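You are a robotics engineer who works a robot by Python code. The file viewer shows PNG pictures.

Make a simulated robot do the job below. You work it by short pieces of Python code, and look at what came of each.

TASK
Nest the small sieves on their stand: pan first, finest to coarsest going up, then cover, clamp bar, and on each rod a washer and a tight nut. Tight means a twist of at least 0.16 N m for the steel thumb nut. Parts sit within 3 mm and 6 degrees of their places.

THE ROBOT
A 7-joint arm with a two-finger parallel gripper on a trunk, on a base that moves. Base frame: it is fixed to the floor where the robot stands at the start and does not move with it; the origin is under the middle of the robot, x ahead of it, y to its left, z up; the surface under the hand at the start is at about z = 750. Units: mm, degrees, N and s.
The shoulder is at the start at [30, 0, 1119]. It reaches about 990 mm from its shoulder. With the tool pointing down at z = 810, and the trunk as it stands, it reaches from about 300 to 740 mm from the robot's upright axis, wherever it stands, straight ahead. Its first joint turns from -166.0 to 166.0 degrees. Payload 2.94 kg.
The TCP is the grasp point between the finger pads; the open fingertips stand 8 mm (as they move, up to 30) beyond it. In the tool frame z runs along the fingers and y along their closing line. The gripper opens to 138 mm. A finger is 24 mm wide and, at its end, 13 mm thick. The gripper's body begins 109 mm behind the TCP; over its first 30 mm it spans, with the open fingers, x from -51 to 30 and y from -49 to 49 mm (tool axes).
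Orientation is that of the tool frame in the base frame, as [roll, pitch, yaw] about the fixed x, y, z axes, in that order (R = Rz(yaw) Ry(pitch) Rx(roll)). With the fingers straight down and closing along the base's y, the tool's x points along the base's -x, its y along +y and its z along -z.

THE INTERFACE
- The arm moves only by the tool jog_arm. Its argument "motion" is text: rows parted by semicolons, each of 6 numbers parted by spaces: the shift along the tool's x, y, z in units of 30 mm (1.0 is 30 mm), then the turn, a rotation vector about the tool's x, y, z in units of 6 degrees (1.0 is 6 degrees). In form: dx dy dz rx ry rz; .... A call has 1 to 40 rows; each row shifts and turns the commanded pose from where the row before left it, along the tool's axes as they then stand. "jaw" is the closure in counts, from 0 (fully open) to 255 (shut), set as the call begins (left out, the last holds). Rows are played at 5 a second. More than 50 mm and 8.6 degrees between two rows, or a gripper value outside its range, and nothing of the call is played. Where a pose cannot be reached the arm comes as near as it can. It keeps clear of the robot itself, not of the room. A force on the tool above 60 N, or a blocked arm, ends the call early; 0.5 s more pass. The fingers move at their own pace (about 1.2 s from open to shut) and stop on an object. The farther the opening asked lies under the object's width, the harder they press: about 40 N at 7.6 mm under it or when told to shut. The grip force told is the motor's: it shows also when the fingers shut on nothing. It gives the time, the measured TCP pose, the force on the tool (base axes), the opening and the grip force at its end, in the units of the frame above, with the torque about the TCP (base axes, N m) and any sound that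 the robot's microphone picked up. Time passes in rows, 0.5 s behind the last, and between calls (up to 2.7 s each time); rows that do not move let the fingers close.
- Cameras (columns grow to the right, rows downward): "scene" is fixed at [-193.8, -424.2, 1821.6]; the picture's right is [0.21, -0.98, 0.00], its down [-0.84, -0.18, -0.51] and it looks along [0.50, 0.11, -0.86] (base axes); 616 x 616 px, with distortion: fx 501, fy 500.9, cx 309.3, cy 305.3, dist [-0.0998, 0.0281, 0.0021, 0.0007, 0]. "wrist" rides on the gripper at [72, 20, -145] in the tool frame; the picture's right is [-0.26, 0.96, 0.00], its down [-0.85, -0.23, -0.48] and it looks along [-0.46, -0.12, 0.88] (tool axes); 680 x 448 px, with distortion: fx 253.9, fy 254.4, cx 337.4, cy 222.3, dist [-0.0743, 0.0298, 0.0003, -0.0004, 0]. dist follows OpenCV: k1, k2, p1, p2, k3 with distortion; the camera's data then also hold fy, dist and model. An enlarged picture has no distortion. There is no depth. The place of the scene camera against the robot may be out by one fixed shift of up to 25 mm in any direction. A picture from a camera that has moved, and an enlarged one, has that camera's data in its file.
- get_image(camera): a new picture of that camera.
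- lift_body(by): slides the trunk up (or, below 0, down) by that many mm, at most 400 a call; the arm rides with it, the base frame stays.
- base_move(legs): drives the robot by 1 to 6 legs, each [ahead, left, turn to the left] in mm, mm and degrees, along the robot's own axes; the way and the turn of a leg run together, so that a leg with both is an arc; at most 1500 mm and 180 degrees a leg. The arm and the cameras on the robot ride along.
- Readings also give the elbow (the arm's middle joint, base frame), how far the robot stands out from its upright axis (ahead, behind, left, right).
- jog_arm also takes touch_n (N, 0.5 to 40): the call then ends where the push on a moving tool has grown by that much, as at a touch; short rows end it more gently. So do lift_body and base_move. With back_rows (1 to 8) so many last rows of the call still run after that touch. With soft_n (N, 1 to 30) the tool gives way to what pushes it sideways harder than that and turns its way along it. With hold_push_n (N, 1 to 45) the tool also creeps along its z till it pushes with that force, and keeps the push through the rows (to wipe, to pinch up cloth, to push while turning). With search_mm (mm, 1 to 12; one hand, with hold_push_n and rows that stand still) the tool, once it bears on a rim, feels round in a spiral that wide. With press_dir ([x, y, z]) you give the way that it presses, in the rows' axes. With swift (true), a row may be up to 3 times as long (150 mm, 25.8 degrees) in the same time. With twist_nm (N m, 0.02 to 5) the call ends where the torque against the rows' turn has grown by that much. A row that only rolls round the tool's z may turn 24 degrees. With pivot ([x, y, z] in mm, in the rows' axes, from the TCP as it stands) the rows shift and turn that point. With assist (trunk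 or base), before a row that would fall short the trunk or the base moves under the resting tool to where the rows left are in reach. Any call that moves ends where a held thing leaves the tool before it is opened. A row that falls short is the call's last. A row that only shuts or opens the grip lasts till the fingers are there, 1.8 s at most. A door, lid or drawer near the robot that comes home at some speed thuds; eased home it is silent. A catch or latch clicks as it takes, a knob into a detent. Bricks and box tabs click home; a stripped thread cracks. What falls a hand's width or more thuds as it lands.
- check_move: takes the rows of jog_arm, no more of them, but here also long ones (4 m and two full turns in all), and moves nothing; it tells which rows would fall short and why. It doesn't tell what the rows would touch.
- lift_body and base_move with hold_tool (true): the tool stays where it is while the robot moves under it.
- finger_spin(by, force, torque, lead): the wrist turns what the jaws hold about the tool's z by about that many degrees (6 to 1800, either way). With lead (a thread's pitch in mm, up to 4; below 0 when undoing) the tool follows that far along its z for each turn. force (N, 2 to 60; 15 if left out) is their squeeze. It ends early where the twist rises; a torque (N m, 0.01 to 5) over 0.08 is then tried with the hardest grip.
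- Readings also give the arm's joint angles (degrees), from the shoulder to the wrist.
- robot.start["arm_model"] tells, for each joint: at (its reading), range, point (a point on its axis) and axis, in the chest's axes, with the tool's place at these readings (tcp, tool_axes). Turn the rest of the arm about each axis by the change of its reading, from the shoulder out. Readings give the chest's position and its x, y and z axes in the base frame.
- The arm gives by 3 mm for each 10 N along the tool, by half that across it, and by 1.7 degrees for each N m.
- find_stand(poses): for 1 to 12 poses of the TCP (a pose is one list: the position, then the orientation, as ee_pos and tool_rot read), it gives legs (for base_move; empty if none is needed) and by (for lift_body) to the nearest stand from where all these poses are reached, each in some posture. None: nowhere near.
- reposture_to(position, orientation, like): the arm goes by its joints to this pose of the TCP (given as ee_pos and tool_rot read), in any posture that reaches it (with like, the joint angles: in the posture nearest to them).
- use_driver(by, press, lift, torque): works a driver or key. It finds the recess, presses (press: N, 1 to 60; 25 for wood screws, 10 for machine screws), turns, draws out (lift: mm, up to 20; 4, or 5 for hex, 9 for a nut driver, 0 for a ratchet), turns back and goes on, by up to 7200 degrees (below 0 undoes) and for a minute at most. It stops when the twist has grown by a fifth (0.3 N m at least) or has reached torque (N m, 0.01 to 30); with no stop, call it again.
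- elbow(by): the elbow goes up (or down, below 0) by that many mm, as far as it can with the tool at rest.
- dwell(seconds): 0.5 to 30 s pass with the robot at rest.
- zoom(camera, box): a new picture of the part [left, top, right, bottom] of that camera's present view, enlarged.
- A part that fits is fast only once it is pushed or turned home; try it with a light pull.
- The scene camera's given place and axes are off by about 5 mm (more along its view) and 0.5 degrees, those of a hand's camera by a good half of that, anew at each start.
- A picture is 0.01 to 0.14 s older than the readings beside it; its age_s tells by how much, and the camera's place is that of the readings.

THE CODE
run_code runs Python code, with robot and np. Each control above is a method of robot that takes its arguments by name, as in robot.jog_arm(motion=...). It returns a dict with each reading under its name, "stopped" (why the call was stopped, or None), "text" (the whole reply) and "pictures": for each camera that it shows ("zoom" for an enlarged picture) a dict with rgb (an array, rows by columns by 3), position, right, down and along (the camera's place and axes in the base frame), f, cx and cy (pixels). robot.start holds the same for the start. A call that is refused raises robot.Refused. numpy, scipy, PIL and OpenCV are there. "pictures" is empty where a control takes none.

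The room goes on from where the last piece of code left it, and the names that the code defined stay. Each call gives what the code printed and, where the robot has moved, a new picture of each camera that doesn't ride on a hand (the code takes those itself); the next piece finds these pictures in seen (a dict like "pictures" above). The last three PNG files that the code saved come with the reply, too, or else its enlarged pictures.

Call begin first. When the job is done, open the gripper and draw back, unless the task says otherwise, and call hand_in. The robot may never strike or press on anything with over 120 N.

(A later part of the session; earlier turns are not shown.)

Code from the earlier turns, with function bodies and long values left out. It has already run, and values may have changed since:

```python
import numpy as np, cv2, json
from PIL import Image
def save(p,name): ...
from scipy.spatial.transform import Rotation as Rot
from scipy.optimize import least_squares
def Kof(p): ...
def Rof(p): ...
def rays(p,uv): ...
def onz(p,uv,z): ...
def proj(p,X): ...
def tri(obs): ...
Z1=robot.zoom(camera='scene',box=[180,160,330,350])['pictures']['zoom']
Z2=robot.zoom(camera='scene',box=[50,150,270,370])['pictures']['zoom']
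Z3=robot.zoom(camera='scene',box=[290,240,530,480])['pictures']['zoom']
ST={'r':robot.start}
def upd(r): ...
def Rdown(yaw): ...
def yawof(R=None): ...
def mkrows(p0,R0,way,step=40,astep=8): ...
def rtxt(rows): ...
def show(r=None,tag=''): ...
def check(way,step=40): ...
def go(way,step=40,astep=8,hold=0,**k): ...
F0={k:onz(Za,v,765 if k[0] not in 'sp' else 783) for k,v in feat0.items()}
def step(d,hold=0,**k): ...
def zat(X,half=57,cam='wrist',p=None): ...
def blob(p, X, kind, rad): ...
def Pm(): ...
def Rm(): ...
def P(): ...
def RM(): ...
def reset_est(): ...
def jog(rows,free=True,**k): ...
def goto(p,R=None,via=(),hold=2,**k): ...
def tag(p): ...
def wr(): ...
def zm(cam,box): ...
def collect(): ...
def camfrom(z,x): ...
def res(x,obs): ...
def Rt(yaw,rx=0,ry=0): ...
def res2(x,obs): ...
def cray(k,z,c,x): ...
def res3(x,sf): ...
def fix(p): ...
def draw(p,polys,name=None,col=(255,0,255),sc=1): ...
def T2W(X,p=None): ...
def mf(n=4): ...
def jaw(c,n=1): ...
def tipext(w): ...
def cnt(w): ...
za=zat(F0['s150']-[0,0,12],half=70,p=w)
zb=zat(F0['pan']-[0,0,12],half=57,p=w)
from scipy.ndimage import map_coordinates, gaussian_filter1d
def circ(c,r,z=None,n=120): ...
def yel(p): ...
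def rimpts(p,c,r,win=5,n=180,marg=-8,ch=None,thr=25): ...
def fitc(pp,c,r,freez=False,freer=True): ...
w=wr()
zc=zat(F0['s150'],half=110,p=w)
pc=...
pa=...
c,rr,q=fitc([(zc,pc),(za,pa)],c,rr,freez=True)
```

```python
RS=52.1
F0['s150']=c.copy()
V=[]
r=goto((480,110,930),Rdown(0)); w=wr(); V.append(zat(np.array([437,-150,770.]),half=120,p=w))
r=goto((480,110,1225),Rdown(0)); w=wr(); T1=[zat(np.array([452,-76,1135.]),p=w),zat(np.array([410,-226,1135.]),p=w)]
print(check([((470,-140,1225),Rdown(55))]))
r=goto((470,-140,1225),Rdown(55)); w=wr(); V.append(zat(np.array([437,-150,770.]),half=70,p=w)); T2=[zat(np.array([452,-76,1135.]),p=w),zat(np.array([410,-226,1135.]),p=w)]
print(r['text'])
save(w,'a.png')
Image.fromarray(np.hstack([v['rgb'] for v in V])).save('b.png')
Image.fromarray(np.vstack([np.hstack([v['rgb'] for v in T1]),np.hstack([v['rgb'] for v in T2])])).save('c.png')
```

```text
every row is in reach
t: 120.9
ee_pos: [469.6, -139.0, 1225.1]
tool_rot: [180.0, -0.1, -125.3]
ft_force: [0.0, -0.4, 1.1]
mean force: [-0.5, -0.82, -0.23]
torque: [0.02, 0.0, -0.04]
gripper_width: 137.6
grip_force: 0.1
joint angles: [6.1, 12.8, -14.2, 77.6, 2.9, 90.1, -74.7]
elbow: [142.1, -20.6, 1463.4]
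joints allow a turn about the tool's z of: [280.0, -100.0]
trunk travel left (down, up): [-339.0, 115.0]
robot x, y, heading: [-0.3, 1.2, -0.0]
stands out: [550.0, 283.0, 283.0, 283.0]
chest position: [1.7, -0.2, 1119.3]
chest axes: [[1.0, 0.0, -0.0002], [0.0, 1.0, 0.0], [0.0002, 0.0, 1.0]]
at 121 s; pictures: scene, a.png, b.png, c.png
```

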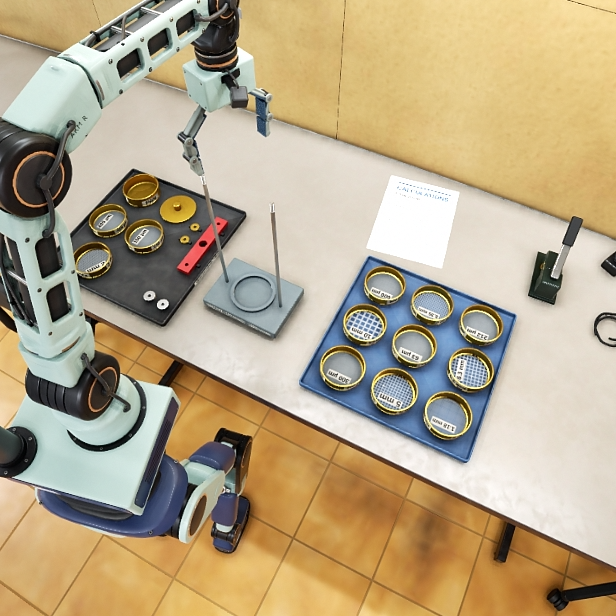

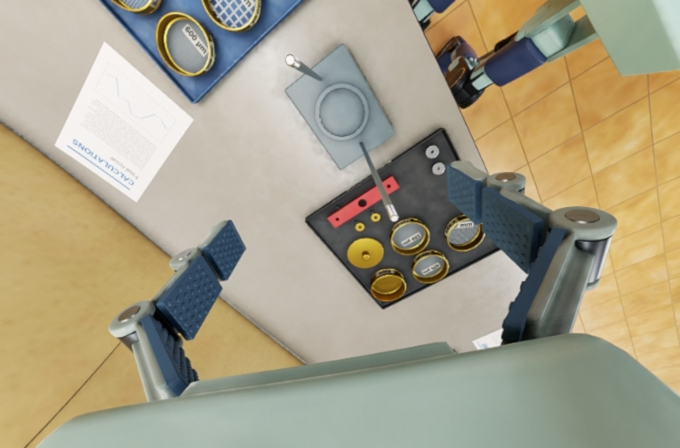

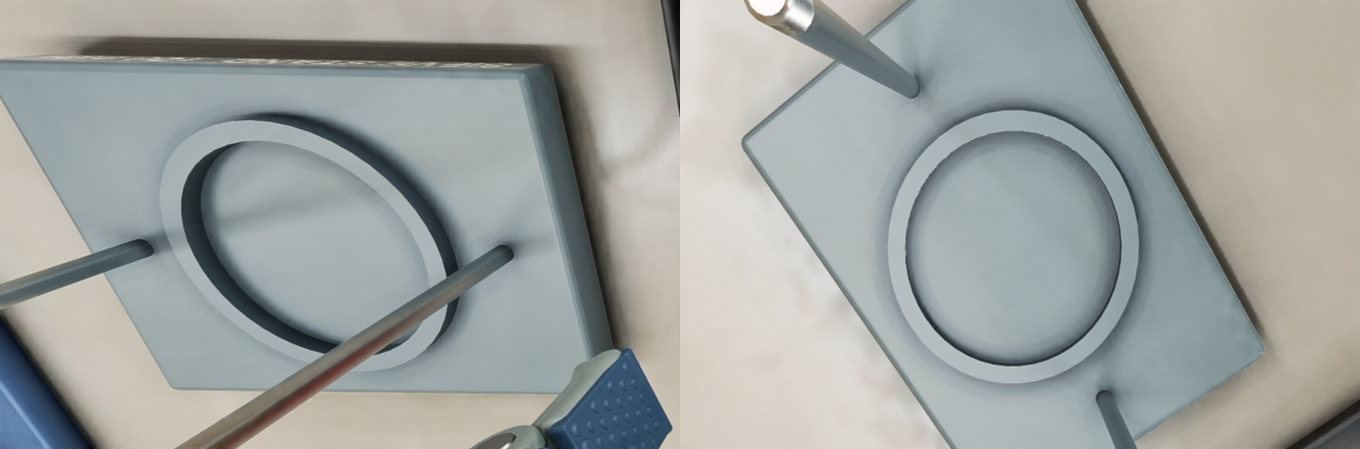

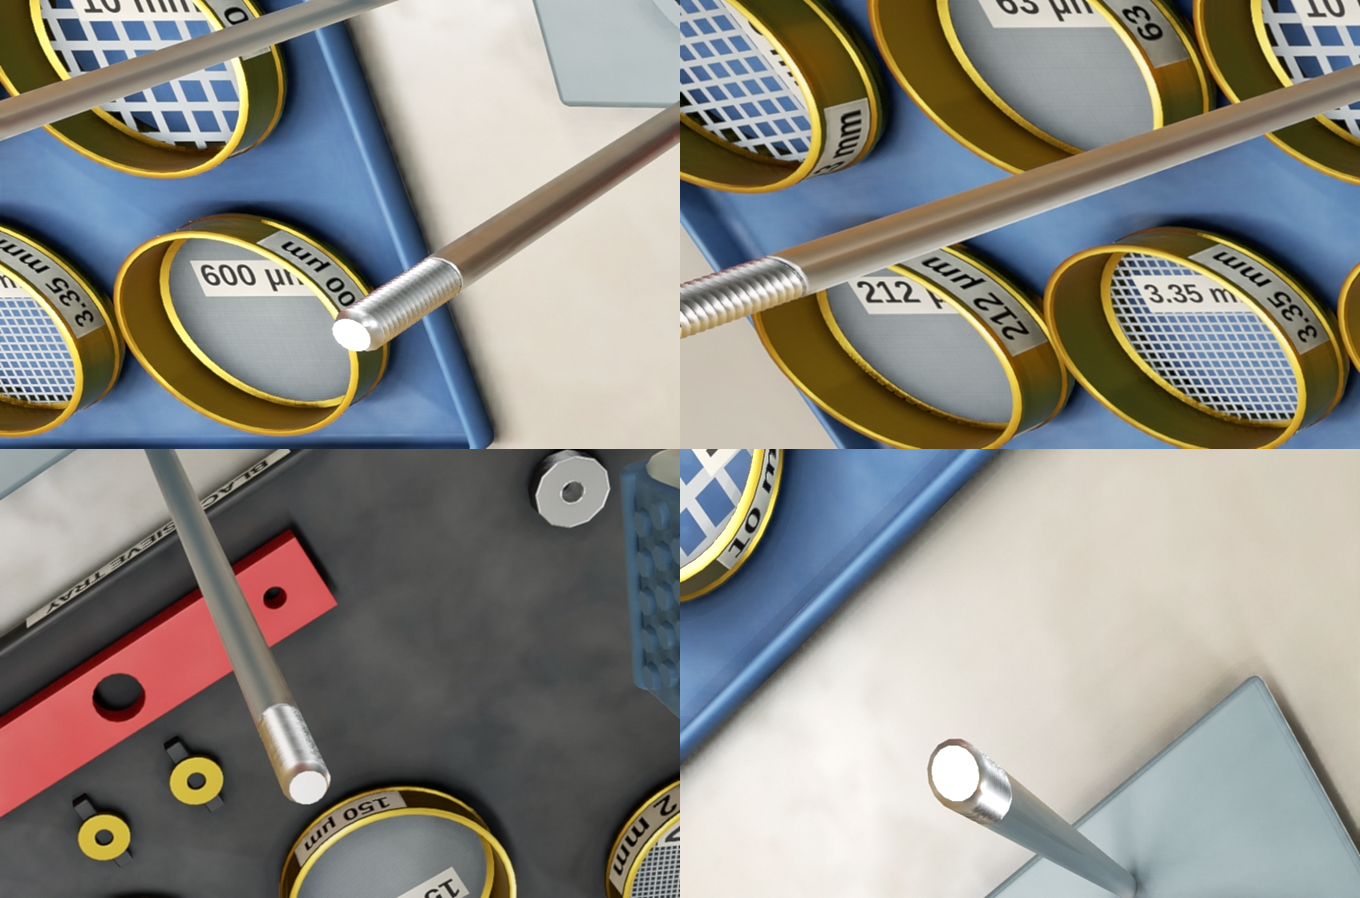

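```python
RL,e=tri([(T1[0],(351,334)),(T2[0],(309,787-449))]); print(RL,e)
RR=onz(T2[1],(955-680,772-449),RL[2]); print(RR)
def tipblob(p,X,thr=235):
    m=(p['rgb'].min(2)>thr).astype(np.uint8)
    rp=3*p['f']/np.linalg.norm(X-p['position']); k=max(3,int(rp*0.7)|1)
    m=cv2.morphologyEx(m,cv2.MORPH_OPEN,cv2.getStructuringElement(cv2.MORPH_ELLIPSE,(k,k)))
    n,lab,st,cen=cv2.connectedComponentsWithStats(m); uv=proj(p,X); best=None
    for i in range(1,n):
        if 0.3<st[i,4]/(np.pi*rp**2)<2 and np.linalg.norm(cen[i]-uv)<3*rp and (best is None or np.linalg.norm(cen[i]-uv)<np.linalg.norm(best-uv)): best=cen[i]
    return best
def crop(p,uv,h=60,out=240,marks=()):
    im=p['rgb'].copy()
    M=np.array([[out/(2*h),0,out/2-uv[0]*out/(2*h)],[0,out/(2*h),out/2-uv[1]*out/(2*h)]])
    o=cv2.warpAffine(im,M,(out,out),flags=cv2.INTER_CUBIC)
    for m in marks:
        if m is None: continue
        m=np.array(m).reshape(-1,2)@M[:,:2].T+M[:,2]
        if len(m)==1: cv2.drawMarker(o,tuple(int(round(a)) for a in m[0]),(255,0,255),cv2.MARKER_CROSS,12,1)
        else: cv2.polylines(o,[np.round(m*16).astype(np.int32)],False,(255,0,255),1,cv2.LINE_AA,4)
    return o
TO={'L':[],'R':[]}; cr=[]
for p,y in (((437,-150,1180),55),((437,-150,1180),100),((437,-150,1180),10),((437,-150,1180),-40),((437,-150,1180),-90),((437,-150,1180),-125)):
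    r=goto(p,Rdown(y)); w=wr(); row=[]
    for k,X in (('L',RL),('R',RR)):
        z=zat(X,p=w); b=tipblob(z,X)
        if b is not None: TO[k].append((z,b))
        row.append(crop(z,proj(z,X),out=200,marks=[b]))
    cr.append(np.vstack(row))
    V.append(zat(np.array([437,-150,775.]),half=70,p=w))
Image.fromarray(np.hstack(cr)).save('a.png')
for k in 'LR':
    X,e=tri(TO[k]); print(k,X,e); print([onz(z,b,X[2])[:2] for z,b in TO[k]])
show()
```

```text
[ 466.07  -72.33 1151.1 ] [array([-0.1, -0.2]), array([-0.1,  0.2])]
[ 424.24 -224.21 1151.1 ]
L [ 466.3   -70.97 1150.54] [array([-0.7,  1. ]), array([-0.5, -1.3])]
[array([466.28, -70.86]), array([466.32, -71.09])]
R [ 424.54 -223.36 1151.  ] [array([ 3.1, -0.6]), array([ 3.5, -3.1]), array([4. , 2.2])]
[array([ 424.82, -223.59]), array([ 424.92, -223.11]), array([ 423.91, -223.34])]
 t 132.0 pos [436.8, -150.4, 1180.1] rot [-179.7, 0.1, 54.9] F [-0.4, 0.6, 0.2] T [-0.01, 0.01, -0.02] w 137.6 g 0.0 stop None
at 132 s; pictures: scene, a.png
```

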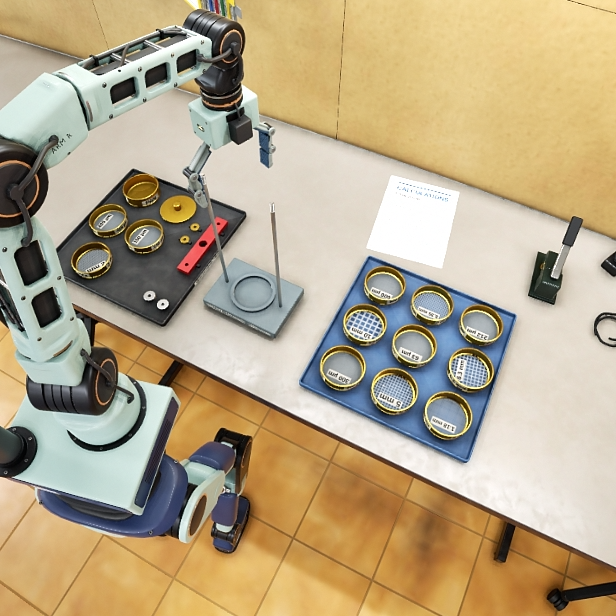

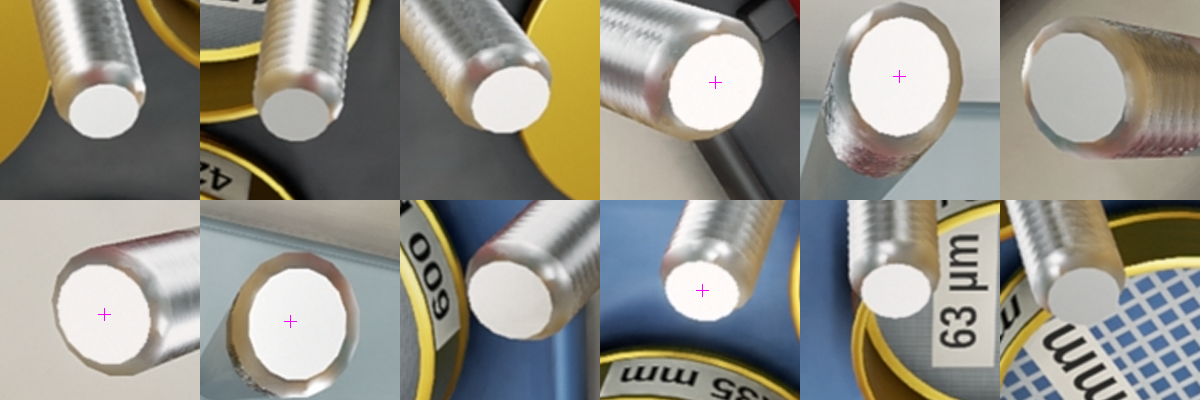

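```python
RL=np.array([466.3,-71.2,1151.]);RR=np.array([424.5,-223.4,1151.]);C0=(RL+RR)/2
def gray(p,s=0.8): return cv2.GaussianBlur(p['rgb'].astype(np.float32).mean(2),(0,0),s)
def edgepts(p,c,r,win=3,n=120,sign=1,ch=None,ming=3,sel=None):
    Y=gray(p) if ch is None else ch; H,Wd=Y.shape; out=[]; ds=np.arange(-win,win,0.05)
    for a in np.linspace(0,2*np.pi,n,endpoint=False):
        e=np.array([np.cos(a),np.sin(a),0])
        if sel is not None and not sel(e): continue
        uv=proj(p,c+np.outer(r+ds,e))
        if uv.min()<2 or uv[:,0].max()>Wd-3 or uv[:,1].max()>H-3: continue
        v=map_coordinates(Y,[uv[:,1],uv[:,0]],order=1); g=gaussian_filter1d(v,3,order=1,mode='nearest')*20
        g=abs(g) if sign==0 else g*sign
        i=np.argmax(g)
        if g[i]>ming and 2<i<len(ds)-3: out.append(uv[i])
    return np.array(out)
pa=np.array([(181,212),(190,172),(215,147),(255,139),(310,152),(365,188),(410,238),(428,290)],float)
pb=np.array([(905,250),(1015,131),(1121,245),(1012,365)],float)-[680,0]
c,rr,q=fitc([(V[0],pa),(V[1],pb)],np.array([445,-147,780.]),49,freez=True); print(c,rr,q)
for it in range(2):
    pp=[(v,edgepts(v,c,rr,win=2,sign=1)) for v in V]
    c,rr,q=fitc(pp,c,rr,freez=True); print(c,rr,q)
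for v,u in pp: print(fitc([(v,u)],c,rr))
RING=c.copy()
a=draw(V[0],[circ(c,rr),circ(c,rr,c[2]-10),circ(RL,4,c[2]-10),circ(RR,4,c[2]-10)]); b=draw(V[3],[circ(c,rr),circ(RL,4,c[2]-10),circ(RR,4,c[2]-10)])
Image.fromarray(np.hstack([a,b])).save('a.png')
# scene camera against known points
Zs=zm('scene',[180,160,330,350]); 
so=[(Z1,(139,49),RL),(Z1,(365,141),RR),(Z1,(116,219),F0['wB']),(Z1,(83,259),F0['wA']),(Z2,(288,409),F0['nutB']),(Z2,(325,432),F0['nutA']),(Z1,(305,429),RING)]
def sfix(p,x):
    q=dict(p); q['position']=np.array(p['position'])+x[:3]; q['right'],q['down'],q['along']=(Rot.from_rotvec(x[3:]*1e-3).as_matrix()@Rof(p)).T; return q
ss=least_squares(lambda x:np.r_[np.concatenate([proj(sfix(p,x),X)-uv for p,uv,X in so]),x[:3]/15,x[3:]/8],np.zeros(6)); SC=ss.x; print(SC,ss.fun)
r=goto((C0[0],C0[1],1200),Rdown(55))
Zh=sfix(zm('scene',[150,10,320,180]),SC)
def box(x0,x1,y0,y1,z0,z1):
    a=[[x0,y0],[x1,y0],[x1,y1],[x0,y1],[x0,y0]]
    return [T2W([p+[z0] for p in a]),T2W([p+[z1] for p in a])]+[T2W([p+[z0],p+[z1]]) for p in a[:4]]
draw(Zh,box(-51,30,-49,49,-109,-180)+[T2W([72,20,-145])],'b.png',sc=1.5)
```

```text
[ 445.1  -148.52  795.01] 47.89643473323311 (12, 6, 0.34)
[ 445.4  -147.63  794.  ] 48.11080979244397 (800, 374, 0.47)
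[ 445.52 -147.46  792.81] 48.23336349645257 (919, 363, 0.69)
(array([ 444.1 , -148.99,  792.81]), np.float64(48.114709856055164), (117, 105, 0.1))
(array([ 445.34, -148.36,  792.81]), np.float64(48.22269135755517), (120, 120, 0.05))
(array([ 445.55, -147.53,  792.81]), np.float64(48.23816656489276), (120, 120, 0.03))
(array([ 445.49, -147.41,  792.81]), np.float64(48.223499876641476), (120, 120, 0.04))
(array([ 443.15, -147.22,  792.81]), np.float64(48.2494933823422), (86, 80, 0.13))
(array([ 444.75, -145.91,  792.81]), np.float64(48.26023455532441), (116, 116, 0.09))
(array([ 446.67, -146.35,  792.81]), np.float64(48.21858270946625), (120, 120, 0.07))
(array([ 446.69, -146.99,  792.81]), np.float64(48.19977078001421), (120, 120, 0.03))
[  3.63   2.52  14.41  -6.57 -13.08   6.56] [-1.41 -0.43  1.42  0.53  0.4  -0.14  0.57  0.28  0.5   0.51  0.27  0.57
 -1.61 -1.23  0.24  0.17  0.96 -0.82 -1.64  0.82]
est reset; off by [-3.7 -0.8 -6.7] [  0.   -0.  -61.8]
at 136 s; pictures: scene, a.png, b.png
```

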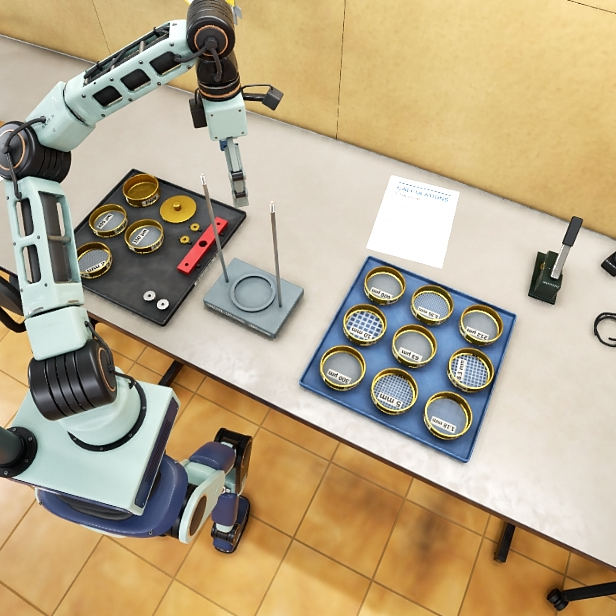

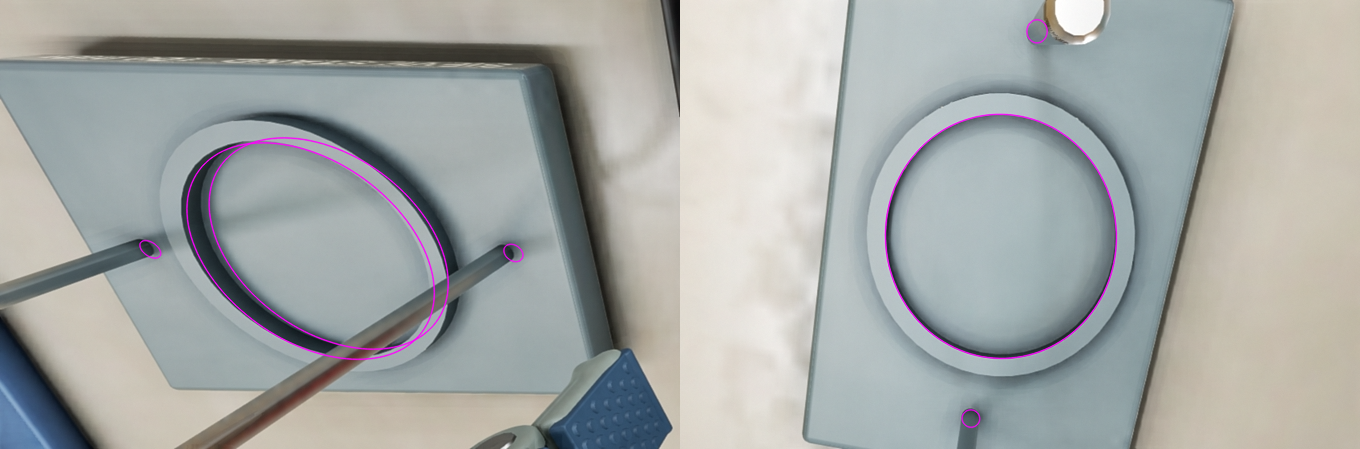

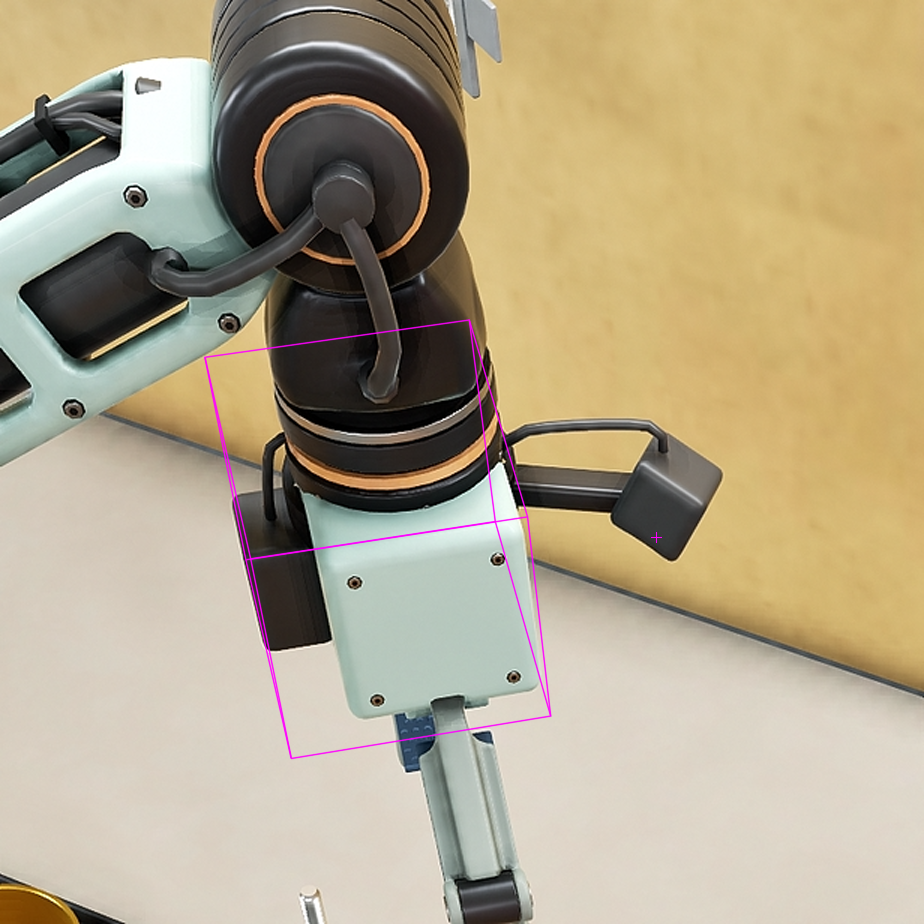

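```python
print(ST['r']['text'])
AM=robot.start['arm_model']
def fk(r=None):
    r=r or ST['r']; q=np.array(r['joint angles']); Cx=np.array(r['chest axes']).T; cp=np.array(r['chest position'])
    R=np.eye(3);t=np.zeros(3);pts=[];axs=[]
    for i in range(7):
        a=np.array(AM['axis'][i]);a=a/np.linalg.norm(a);p=np.array(AM['point'][i])
        pts.append(Cx@(R@p+t)+cp);axs.append(Cx@R@a)
        Ri=Rot.from_rotvec(a*np.radians(q[i]-AM['at'][i])).as_matrix()
        t=t+R@(p-Ri@p);R=R@Ri
    return np.array(pts),np.array(axs),Cx@(R@np.array(AM['tcp'])+t)+cp
pts,axs,tcp=fk(); print(tcp,pts[5],axs[5])
draw(Zh,[pts[5]+axs[5]*d for d in(-80,-70,-60,-50,-40,0,40,50,60)],'a.png',sc=1.5)
_mk=mkrows
def mkrows(p0,R0,way,step=40,astep=8):
    R=R0
    for q,Rq in way:
        if Rq is not None:
            assert np.degrees(np.linalg.norm(Rot.from_matrix(R.T@Rq).as_rotvec()))<150,'turn too big'
            R=Rq
    return _mk(p0,R0,way,step,astep)
print(yawof())
r=goto((C0[0],C0[1],1200),Rdown(55),via=[((C0[0],C0[1],1200),Rdown(-140)),((C0[0],C0[1],1200),Rdown(-40))]); show(); print(P(),yawof(),r['joint angles'])
Zh2=sfix(zm('scene',[150,0,320,170]),SC)
pts,axs,tcp=fk()
draw(Zh2,[pts[5]+axs[5]*d for d in(-80,-70,-60,-50,-40,0,40,50,60)]+[T2W([[79*np.cos(a),79*np.sin(a),-109],[79*np.cos(a),79*np.sin(a),-300]]) for a in np.radians([-20,160])],'b.png',sc=1.5)
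```

```text
t: 135.8
ee_pos: [441.7, -148.1, 1193.3]
tool_rot: [-180.0, 0.0, -63.2]
ft_force: [-0.8, 0.1, 0.5]
torque: [0.02, 0.04, -0.01]
gripper_width: 137.6
grip_force: 0.0
joint angles: [-31.4, 61.4, -117.1, 88.0, 59.5, 114.6, 172.8]
elbow: [308.8, 134.7, 1299.4]
out of reach, approached as far as the arm can: row 16 (row 16: joint 6, 7 at its end (1 is at the shoulder); short by 1.0 mm and 7.0 degrees)
joints allow a turn about the tool's z of: [0.0, -360.0]
trunk travel left (down, up): [-339.0, 115.0]
robot x, y, heading: [-0.3, 1.2, -0.0]
stands out: [528.0, 283.0, 283.0, 283.0]
chest position: [-0.3, -1.5, 1117.6]
chest axes: [[1.0, 0.0, -0.0002], [0.0, 1.0, 0.0001], [0.0002, -0.0001, 1.0]]
[ 441.46 -149.65 1193.13] [ 440.69 -149.97 1465.13] [0.94 0.34 0.  ]
116.80000000000001
 t 143.8 pos [444.9, -147.0, 1199.8] rot [179.9, -0.2, -124.9] F [-0.5, 0.3, 0.1] T [0.01, -0.06, 0.0] w 137.6 g 0.0 stop None
[ 445.07 -147.1  1199.87] 55.05637010303939 [-20.3, 12.3, -47.8, 86.4, 9.0, 85.5, -82.7]
at 144 s; pictures: scene, a.png, b.png
```

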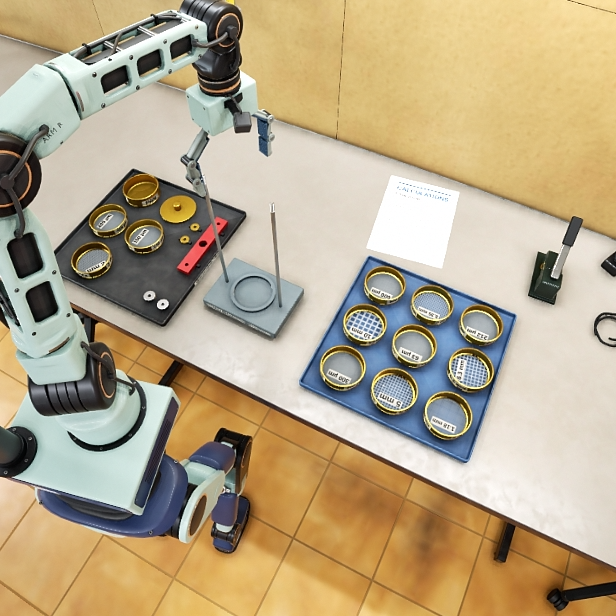

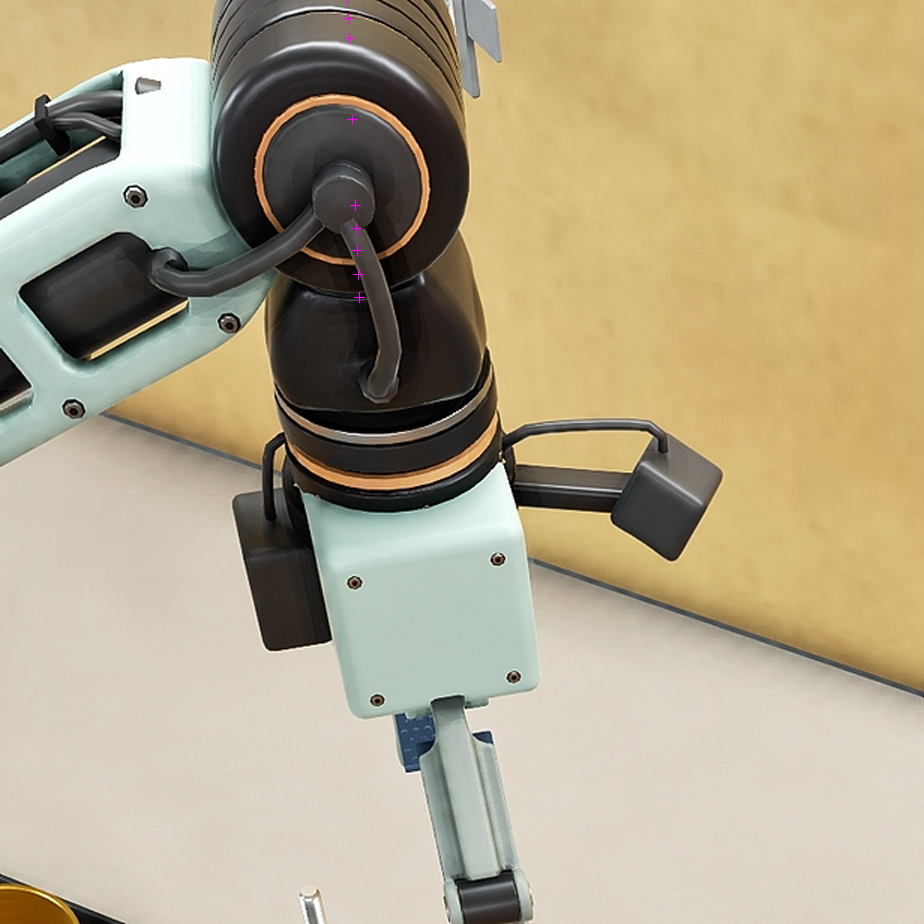

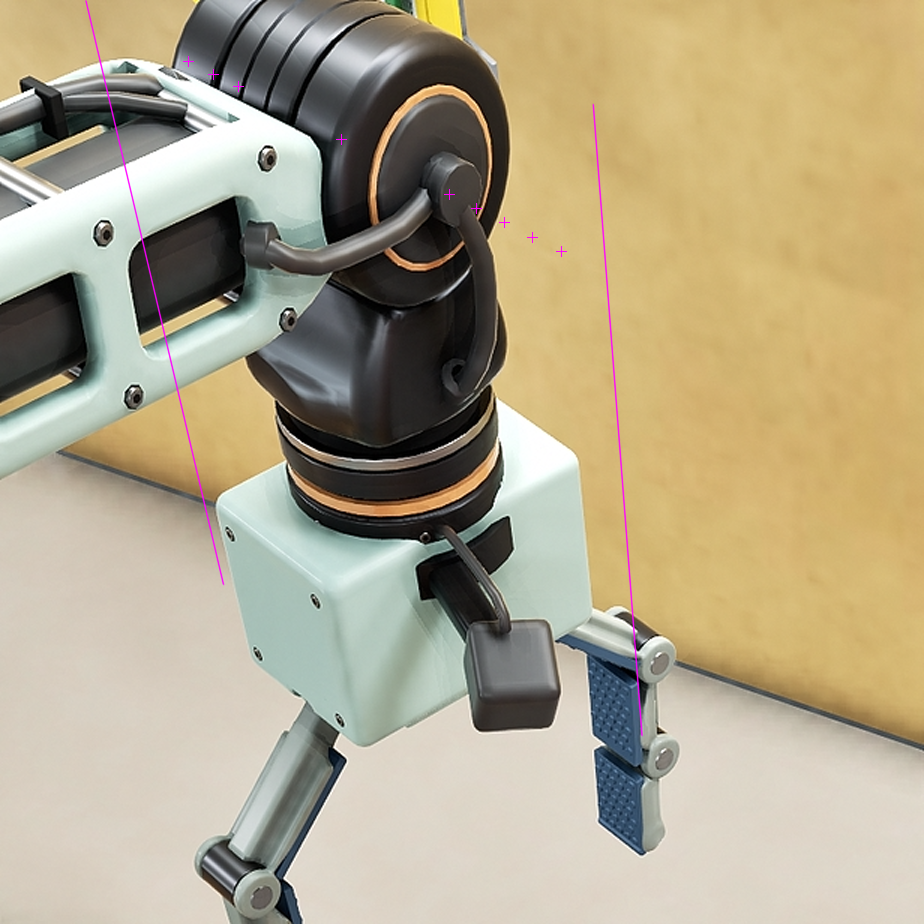

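```python
S=sfix(robot.get_image(camera='scene')['pictures']['scene'],SC)
Zb=sfix(Z3,SC)
blue={'600':(238,112),'3.35':(357,161),'212':(484,212),'10':(188,210),'63':(312,263),'6.3':(456,325),'300':(132,319),'5':(262,378),'1.18':(399,442)}
POS={k:onz(Zb,v,786) for k,v in blue.items()}
Zk=sfix(Z2,SC)
for k,v in {'150':(273,242),'425':(172,197),'2':(125,305)}.items(): POS[k]=onz(Zk,v,786)
POS['pan']=onz(S,(141,187),797)
nv_=np.array([np.cos(np.radians(-15.36)),np.sin(np.radians(-15.36))]); lv=np.array([-nv_[1],nv_[0]])
for k,v in POS.items(): print(k,v,'n,lat',round(v[:2]@nv_),round(v[:2]@lv))
ed=onz(S,[(80,312),(300,414),(560,535)],750); print(ed,ed[:,:2]@nv_,ed[:,:2]@lv)
ft=onz(S,[(165,383),(178,363),(500,560),(553,597),(225,550),(245,500)],0); print(ft,ft[:,:2]@nv_,ft[:,:2]@lv)
print('tray',[(np.round(x[:2]@nv_),np.round(x[:2]@lv)) for x in onz(Zb,[(196,44),(574,192),(450,565),(24,362)],762)])
print('black',[(np.round(x[:2]@nv_),np.round(x[:2]@lv)) for x in onz(S,[(133,169),(246,213),(164,326),(42,264)],762)])
save(zm('scene',[0,280,336,616]),'a.png')
print(robot.find_stand(poses=[list(POS['pan'][:2])+[800,180,0,180],[C0[0],C0[1],1220,180,0,-125],[C0[0],C0[1],830,180,0,-125]])['text'])
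```

```text
600 [ 547.53 -465.57  786.  ] n,lat 651 -304
3.35 [ 515.45 -588.69  786.  ] n,lat 653 -431
212 [ 484.27 -713.91  786.  ] n,lat 656 -560
10 [ 423.47 -434.12  786.  ] n,lat 523 -306
63 [ 392.42 -557.29  786.  ] n,lat 526 -433
6.3 [ 357.71 -693.17  786.  ] n,lat 529 -574
300 [ 298.56 -402.13  786.  ] n,lat 394 -309
5 [ 267.35 -525.96  786.  ] n,lat 397 -436
1.18 [ 234.46 -649.99  786.  ] n,lat 398 -565
150 [564.62 195.27 786.  ] n,lat 493 338
425 [597.4  318.71 786.  ] n,lat 492 466
2 [458.89 304.61 786.  ] n,lat 362 415
pan [720.07 267.88 797.  ] n,lat 623 449
[[ 314.01  281.29  750.  ]
 [ 177.64 -329.5   750.  ]
 [  35.55 -910.37  750.  ]] [228.28 258.57 275.42] [ 354.42 -270.67 -868.43]
[[  436.32   283.02     0.  ]
 [  530.21   262.22     0.  ]
 [   70.62 -1040.97     0.  ]
 [  -10.41 -1222.34     0.  ]
 [  -91.96  -126.43     0.  ]
 [   81.08  -147.91     0.  ]] [345.77 441.82 343.84 313.74 -55.19 117.36] [  388.49   393.29  -985.08 -1181.44  -146.27  -121.15]
tray [(np.float64(728.0), np.float64(-226.0)), (np.float64(737.0), np.float64(-635.0)), (np.float64(327.0), np.float64(-641.0)), (np.float64(320.0), np.float64(-236.0))]
black [(np.float64(697.0), np.float64(551.0)), (np.float64(704.0), np.float64(144.0)), (np.float64(294.0), np.float64(130.0)), (np.float64(291.0), np.float64(544.0))]
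legs: [[150.0, 75.0, 0.0], [0.0, 0.0, -15.0]]
by: 0.0
at 144 s; pictures: scene, a.png
```

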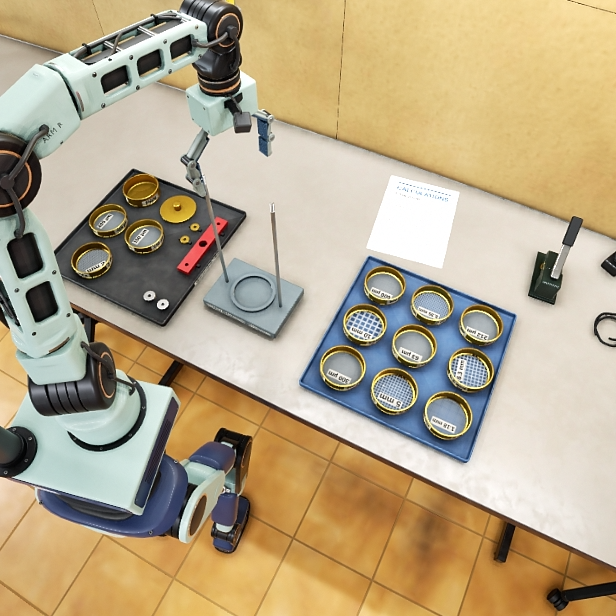

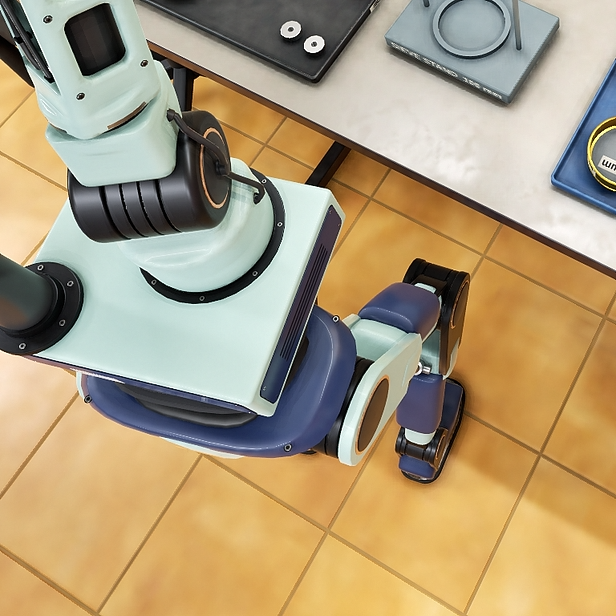

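```python
def base_to(lat,n=0):
    x,y,h=ST['r']['robot x, y, heading']; t=nv_*n+lv*lat; d=t-np.array([x,y]); hr=np.radians(h)
    a=d@[np.cos(hr),np.sin(hr)]; l=d@[-np.sin(hr),np.cos(hr)]
    r=upd(robot.base_move(legs=[[float(a),float(l),0.]])); reset_est()
    print('base',r['robot x, y, heading'],'want',t,'ee',r['ee_pos'],r['tool_rot'],'stop',r['stopped'],'t',r['t'])
    return r
goto((C0[0],C0[1],1240),Rdown(0))
r=base_to(130); print(r['text'])
r=goto((C0[0],C0[1],1200),Rdown(-40),via=[((C0[0],C0[1],1240),Rdown(-20))]); show()
w=wr(); row=[]
for k,X in (('L',RL),('R',RR)):
    z=zat(X,p=w); b=tipblob(z,X); row.append(crop(z,proj(z,X),out=300,marks=[proj(z,X)]))
    if b is not None: print(k,onz(z,b,X[2])-X)
Image.fromarray(np.hstack(row)).save('a.png')
```

```text
base [33.5, 120.1, -0.1] want [ 34.43 125.36] ee [481.7, -24.6, 1241.0] [179.9, 0.1, -180.0] stop None t 147.6
t: 147.6
ee_pos: [481.7, -24.6, 1241.0]
tool_rot: [179.9, 0.1, -180.0]
ft_force: [0.3, 0.1, 0.5]
torque: [0.0, 0.01, -0.01]
gripper_width: 137.6
grip_force: 0.1
joint angles: [-25.4, 14.8, -57.3, 79.1, 12.6, 92.7, -30.4]
elbow: [175.1, 143.5, 1463.0]
trunk travel left (down, up): [-339.0, 114.0]
robot x, y, heading: [33.5, 120.1, -0.1]
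stands out: [497.0, 283.0, 283.0, 283.0]
chest position: [34.4, 122.2, 1119.2]
chest axes: [[1.0, 0.0, 0.0], [0.0, 1.0, 0.0002], [0.0, -0.0002, 1.0]]
 t 149.4 pos [444.3, -147.9, 1199.0] rot [179.9, -0.2, 140.0] F [-0.4, -0.5, 0.3] T [0.0, 0.0, -0.03] w 137.6 g 0.1 stop None
L [ 0.4  -0.62  0.  ]
R [-0.5  -0.76  0.  ]
at 149 s; pictures: scene, a.png
```

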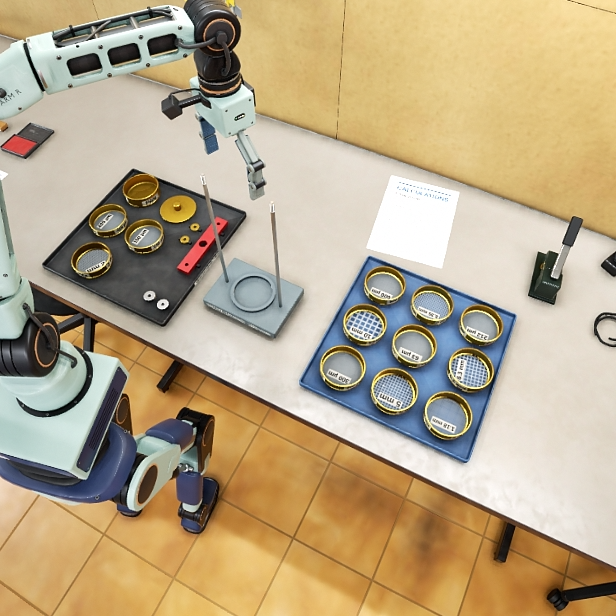

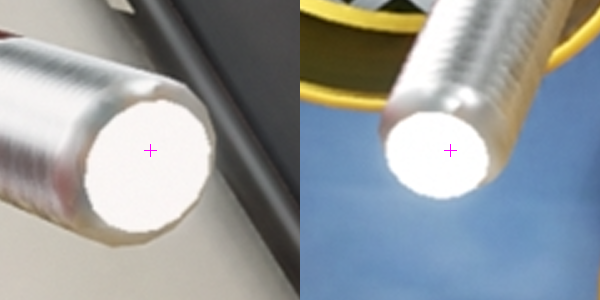

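```python
ZT=1240
def locate(c,r=RS,win=8,freez=False,p=None,half=None,**k):
    c=np.array(c,float)
    if p is None:
        w=wr(); uv=proj(w,circ(c,r+win+2,n=24)); lo=uv.min(0);hi=uv.max(0); m=(lo+hi)/2
        h=max((hi[0]-lo[0])/2,(hi[1]-lo[1])/2*680/448,57); hh=h*448/680
        m=np.array([np.clip(m[0],h,680-h),np.clip(m[1],hh,448-hh)])
        p=zm('wrist',[m[0]-h,m[1]-hh,m[0]+h,m[1]+hh])
    for wn in (win,win*0.6,3):
        uv=rimpts(p,c,r,win=wn,**k); c,rr,q=fitc([(p,uv)],c,r,freez=freez,freer=False)
    c2,r2,q2=fitc([(p,uv)],c,r,freez=False,freer=True)
    return c,p,(q,round(float(r2),2))
way=[((C0[0],C0[1],ZT),Rdown(0)),((520,200,ZT),Rdown(30)),((620,240,1050),Rdown(30)),((POS['pan'][0],POS['pan'][1],900),Rdown(30))]
print(check(way))
r=go(way,hold=2); print(r['text'])
c,p,q=locate(POS['pan'],freez=True); print(c,q)
draw(p,[circ(c,RS)],'a.png'); save(wr(),'b.png')
```

```text
every row is in reach
t: 155.2
ee_pos: [720.5, 267.2, 898.0]
tool_rot: [-180.0, 0.0, -150.1]
ft_force: [0.4, -0.6, 1.2]
mean force: [0.82, 0.4, -0.57]
torque: [-0.01, 0.01, -0.02]
gripper_width: 137.6
grip_force: 0.2
joint angles: [-24.1, 64.1, -29.4, 49.6, 27.7, 71.8, -29.0]
elbow: [382.3, 244.9, 1249.0]
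joints allow a turn about the tool's z of: [210.0, -160.0]
trunk travel left (down, up): [-339.0, 114.0]
robot x, y, heading: [33.6, 120.5, -0.1]
stands out: [738.0, 283.0, 283.0, 283.0]
chest position: [34.5, 123.7, 1120.5]
chest axes: [[1.0, 0.0, 0.0002], [0.0, 1.0, 0.0001], [-0.0002, -0.0001, 1.0]]
[724.98 270.68 795.35] ((126, 126, 0.05), 52.1)
at 155 s; pictures: scene, a.png, b.png
```

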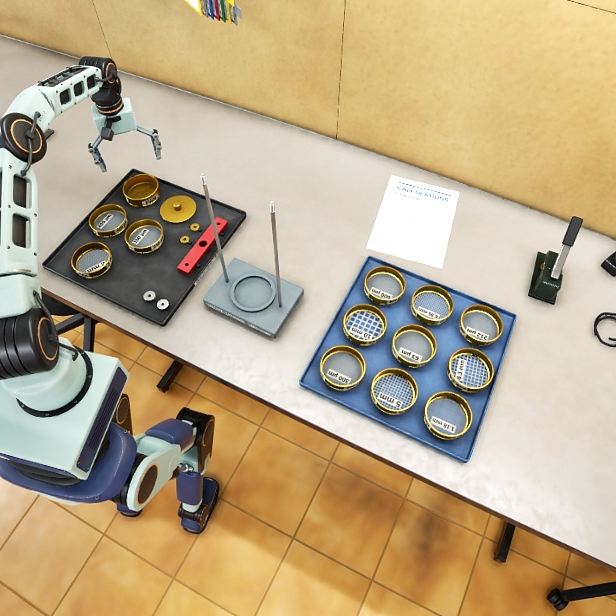

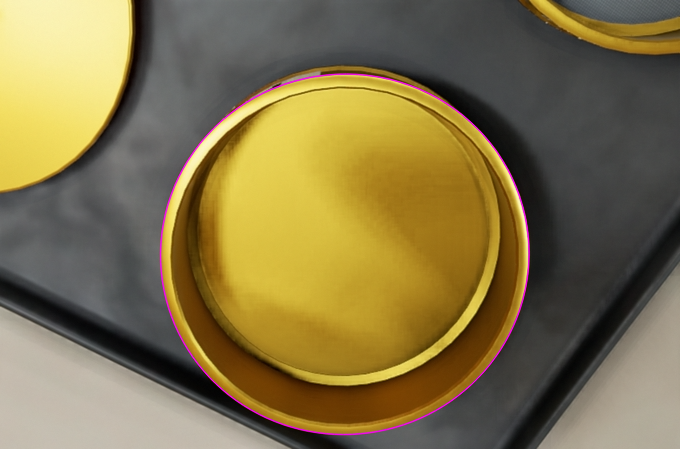

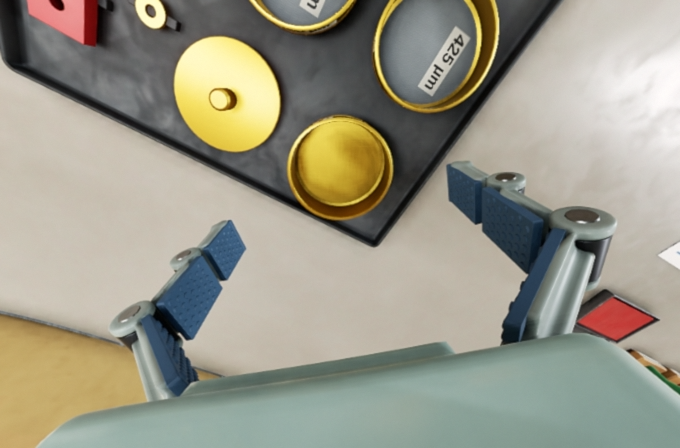

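```python
r=goto((c[0],c[1],840),Rdown(30),jaw=cnt(122)); c2,p,q=locate(c,freez=True,win=4); print(c2,q,P(),Pm())
r=goto((c2[0],c2[1],802),Rdown(30),step=6,touch_n=4); show()
c3,p,q=locate(c2,freez=True,win=4); print(c3,q,P(),Pm())
draw(p,[circ(c3,RS)],'a.png')
```

```text
[724.87 272.42 794.93] ((129, 129, 0.05), 52.1) [724.6  269.95 840.16] [724.  268.8 840.4]
 t 158.2 pos [725.1, 272.4, 801.0] rot [-180.0, 0.0, -150.1] F [-0.2, -0.6, 0.1] T [-0.01, -0.02, -0.01] w 122.0 g 0.2 stop None
[725.21 270.2  794.31] ((129, 129, 0.05), 52.1) [724.93 272.42 801.71] [725.1 272.4 801. ]
at 158 s; pictures: scene, a.png
```

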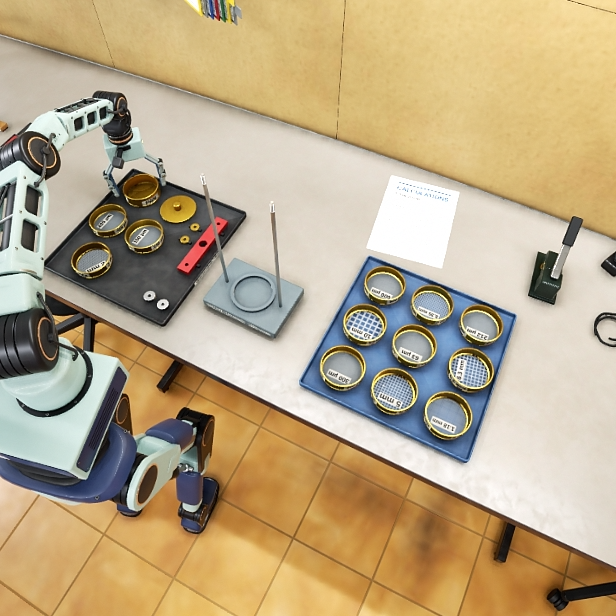

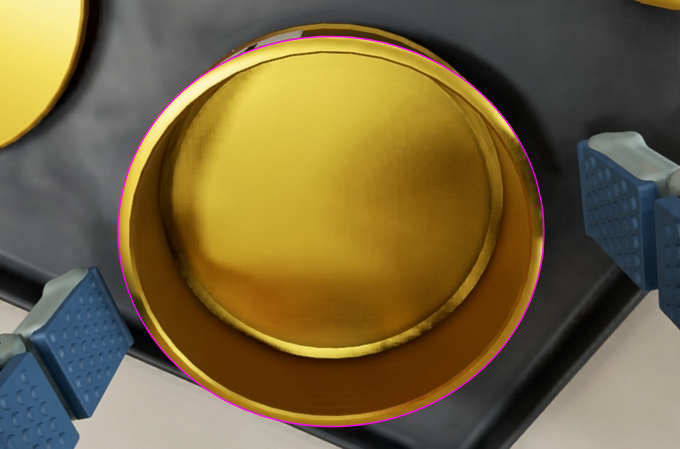

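```python
def W2T(X,p=None): return (np.array(X,float)-(P() if p is None else p['tp']))@(RM() if p is None else p['tR'])
r=goto((c3[0],c3[1],802),Rdown(30)); c4,p,q=locate(c3,freez=True,win=4); print(W2T(c4),q)
f0=mf(6); print(f0)
r=jaw(cnt(99),1); r=jog([np.zeros(6)]*4); show(); print(r['mean force'])
c4,p,q=locate(c4,freez=True,win=4); print(W2T(c4),q); h=W2T(c4)
r=step((0,0,40),hold=2,step=10); show(); print(mf(8))
c5,p,q=locate(T2W(h),freez=True,win=4); h=W2T(c5); print(h,q)
draw(p,[circ(c5,RS)],'a.png')
```

```text
[ 0.38 -0.08  7.59] ((129, 129, 0.06), 52.1)
[ 0.13 -0.2   0.2 ]
 t 162.1 pos [725.7, 271.2, 801.0] rot [-180.0, 0.0, -150.1] F [0.2, 1.0, 0.0] T [-0.03, 0.04, -0.01] w 103.6 g 19.9 stop None
[0.1, 0.12, 0.44]
[ 0.55 -0.17  7.52] ((129, 124, 0.05), 52.1)
 t 163.4 pos [726.1, 270.7, 843.4] rot [-180.0, 0.0, -150.1] F [-1.1, 1.2, -1.6] T [-0.02, 0.03, 0.01] w 103.6 g 19.9 stop None
[ 0.09 -0.09 -1.72]
[ 0.62 -0.12  7.6 ] ((129, 123, 0.05), 52.1)
at 165 s; pictures: scene, a.png
```

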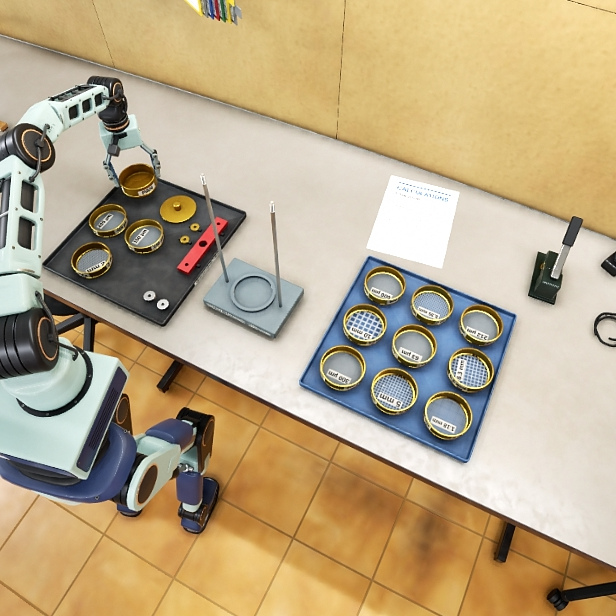

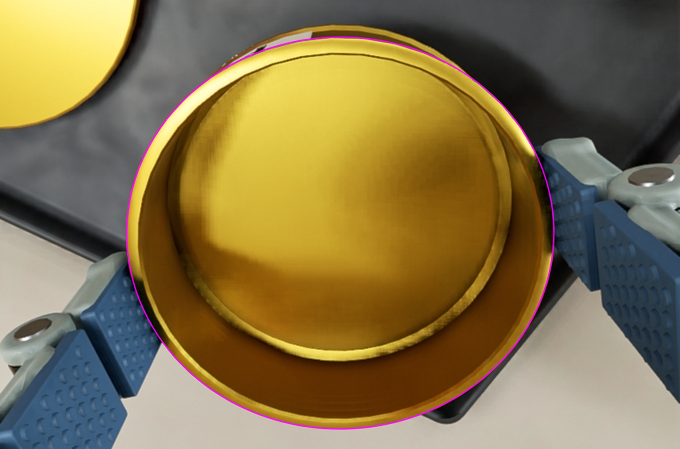

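```python
HOLD=h.copy()
way=[((700,262,900),None),((620,240,1050),Rdown(40)),((500,150,ZT),Rdown(55))]
r=go(way,step=30,hold=1); show()
base_to(-24)
r=goto((C0[0],C0[1],ZT),Rdown(55)); print(r['text'])
w=wr(); draw(w,[circ(T2W(HOLD),RS),RL,RR,circ(RING,48.2)],'a.png',sc=1.5)
print(check([((C0[0],C0[1],830),None)]))
```

```text
t 169.4 pos [499.7, 151.0, 1237.8] rot [-179.9, -0.3, -125.0] F [-0.3, 0.0, -1.6] T [-0.01, 0.0, 0.0] w 103.6 g 19.3 stop None
base [-6.2, -16.9, 0.1] want [ -6.36 -23.14] ee [460.0, 11.0, 1238.7] [-179.9, -0.3, -125.0] stop None t 171.3
t: 172.7
ee_pos: [445.4, -146.5, 1239.1]
tool_rot: [-179.9, 0.0, -124.9]
ft_force: [0.0, 0.3, -1.4]
mean force: [-0.15, -0.57, -2.11]
torque: [-0.02, 0.0, -0.02]
gripper_width: 103.6
grip_force: 19.1
joint angles: [-18.3, 11.8, -43.1, 79.4, 8.0, 91.8, -79.1]
elbow: [124.8, -7.6, 1467.2]
joints allow a turn about the tool's z of: [290.0, -90.0]
trunk travel left (down, up): [-339.0, 114.0]
robot x, y, heading: [-6.3, -17.2, 0.1]
stands out: [517.0, 283.0, 283.0, 283.0]
chest position: [-5.4, -17.4, 1118.7]
chest axes: [[1.0, 0.0, -0.0001], [0.0, 1.0, 0.0], [0.0001, 0.0, 1.0]]
every row is in reach
at 173 s; pictures: scene, a.png
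```

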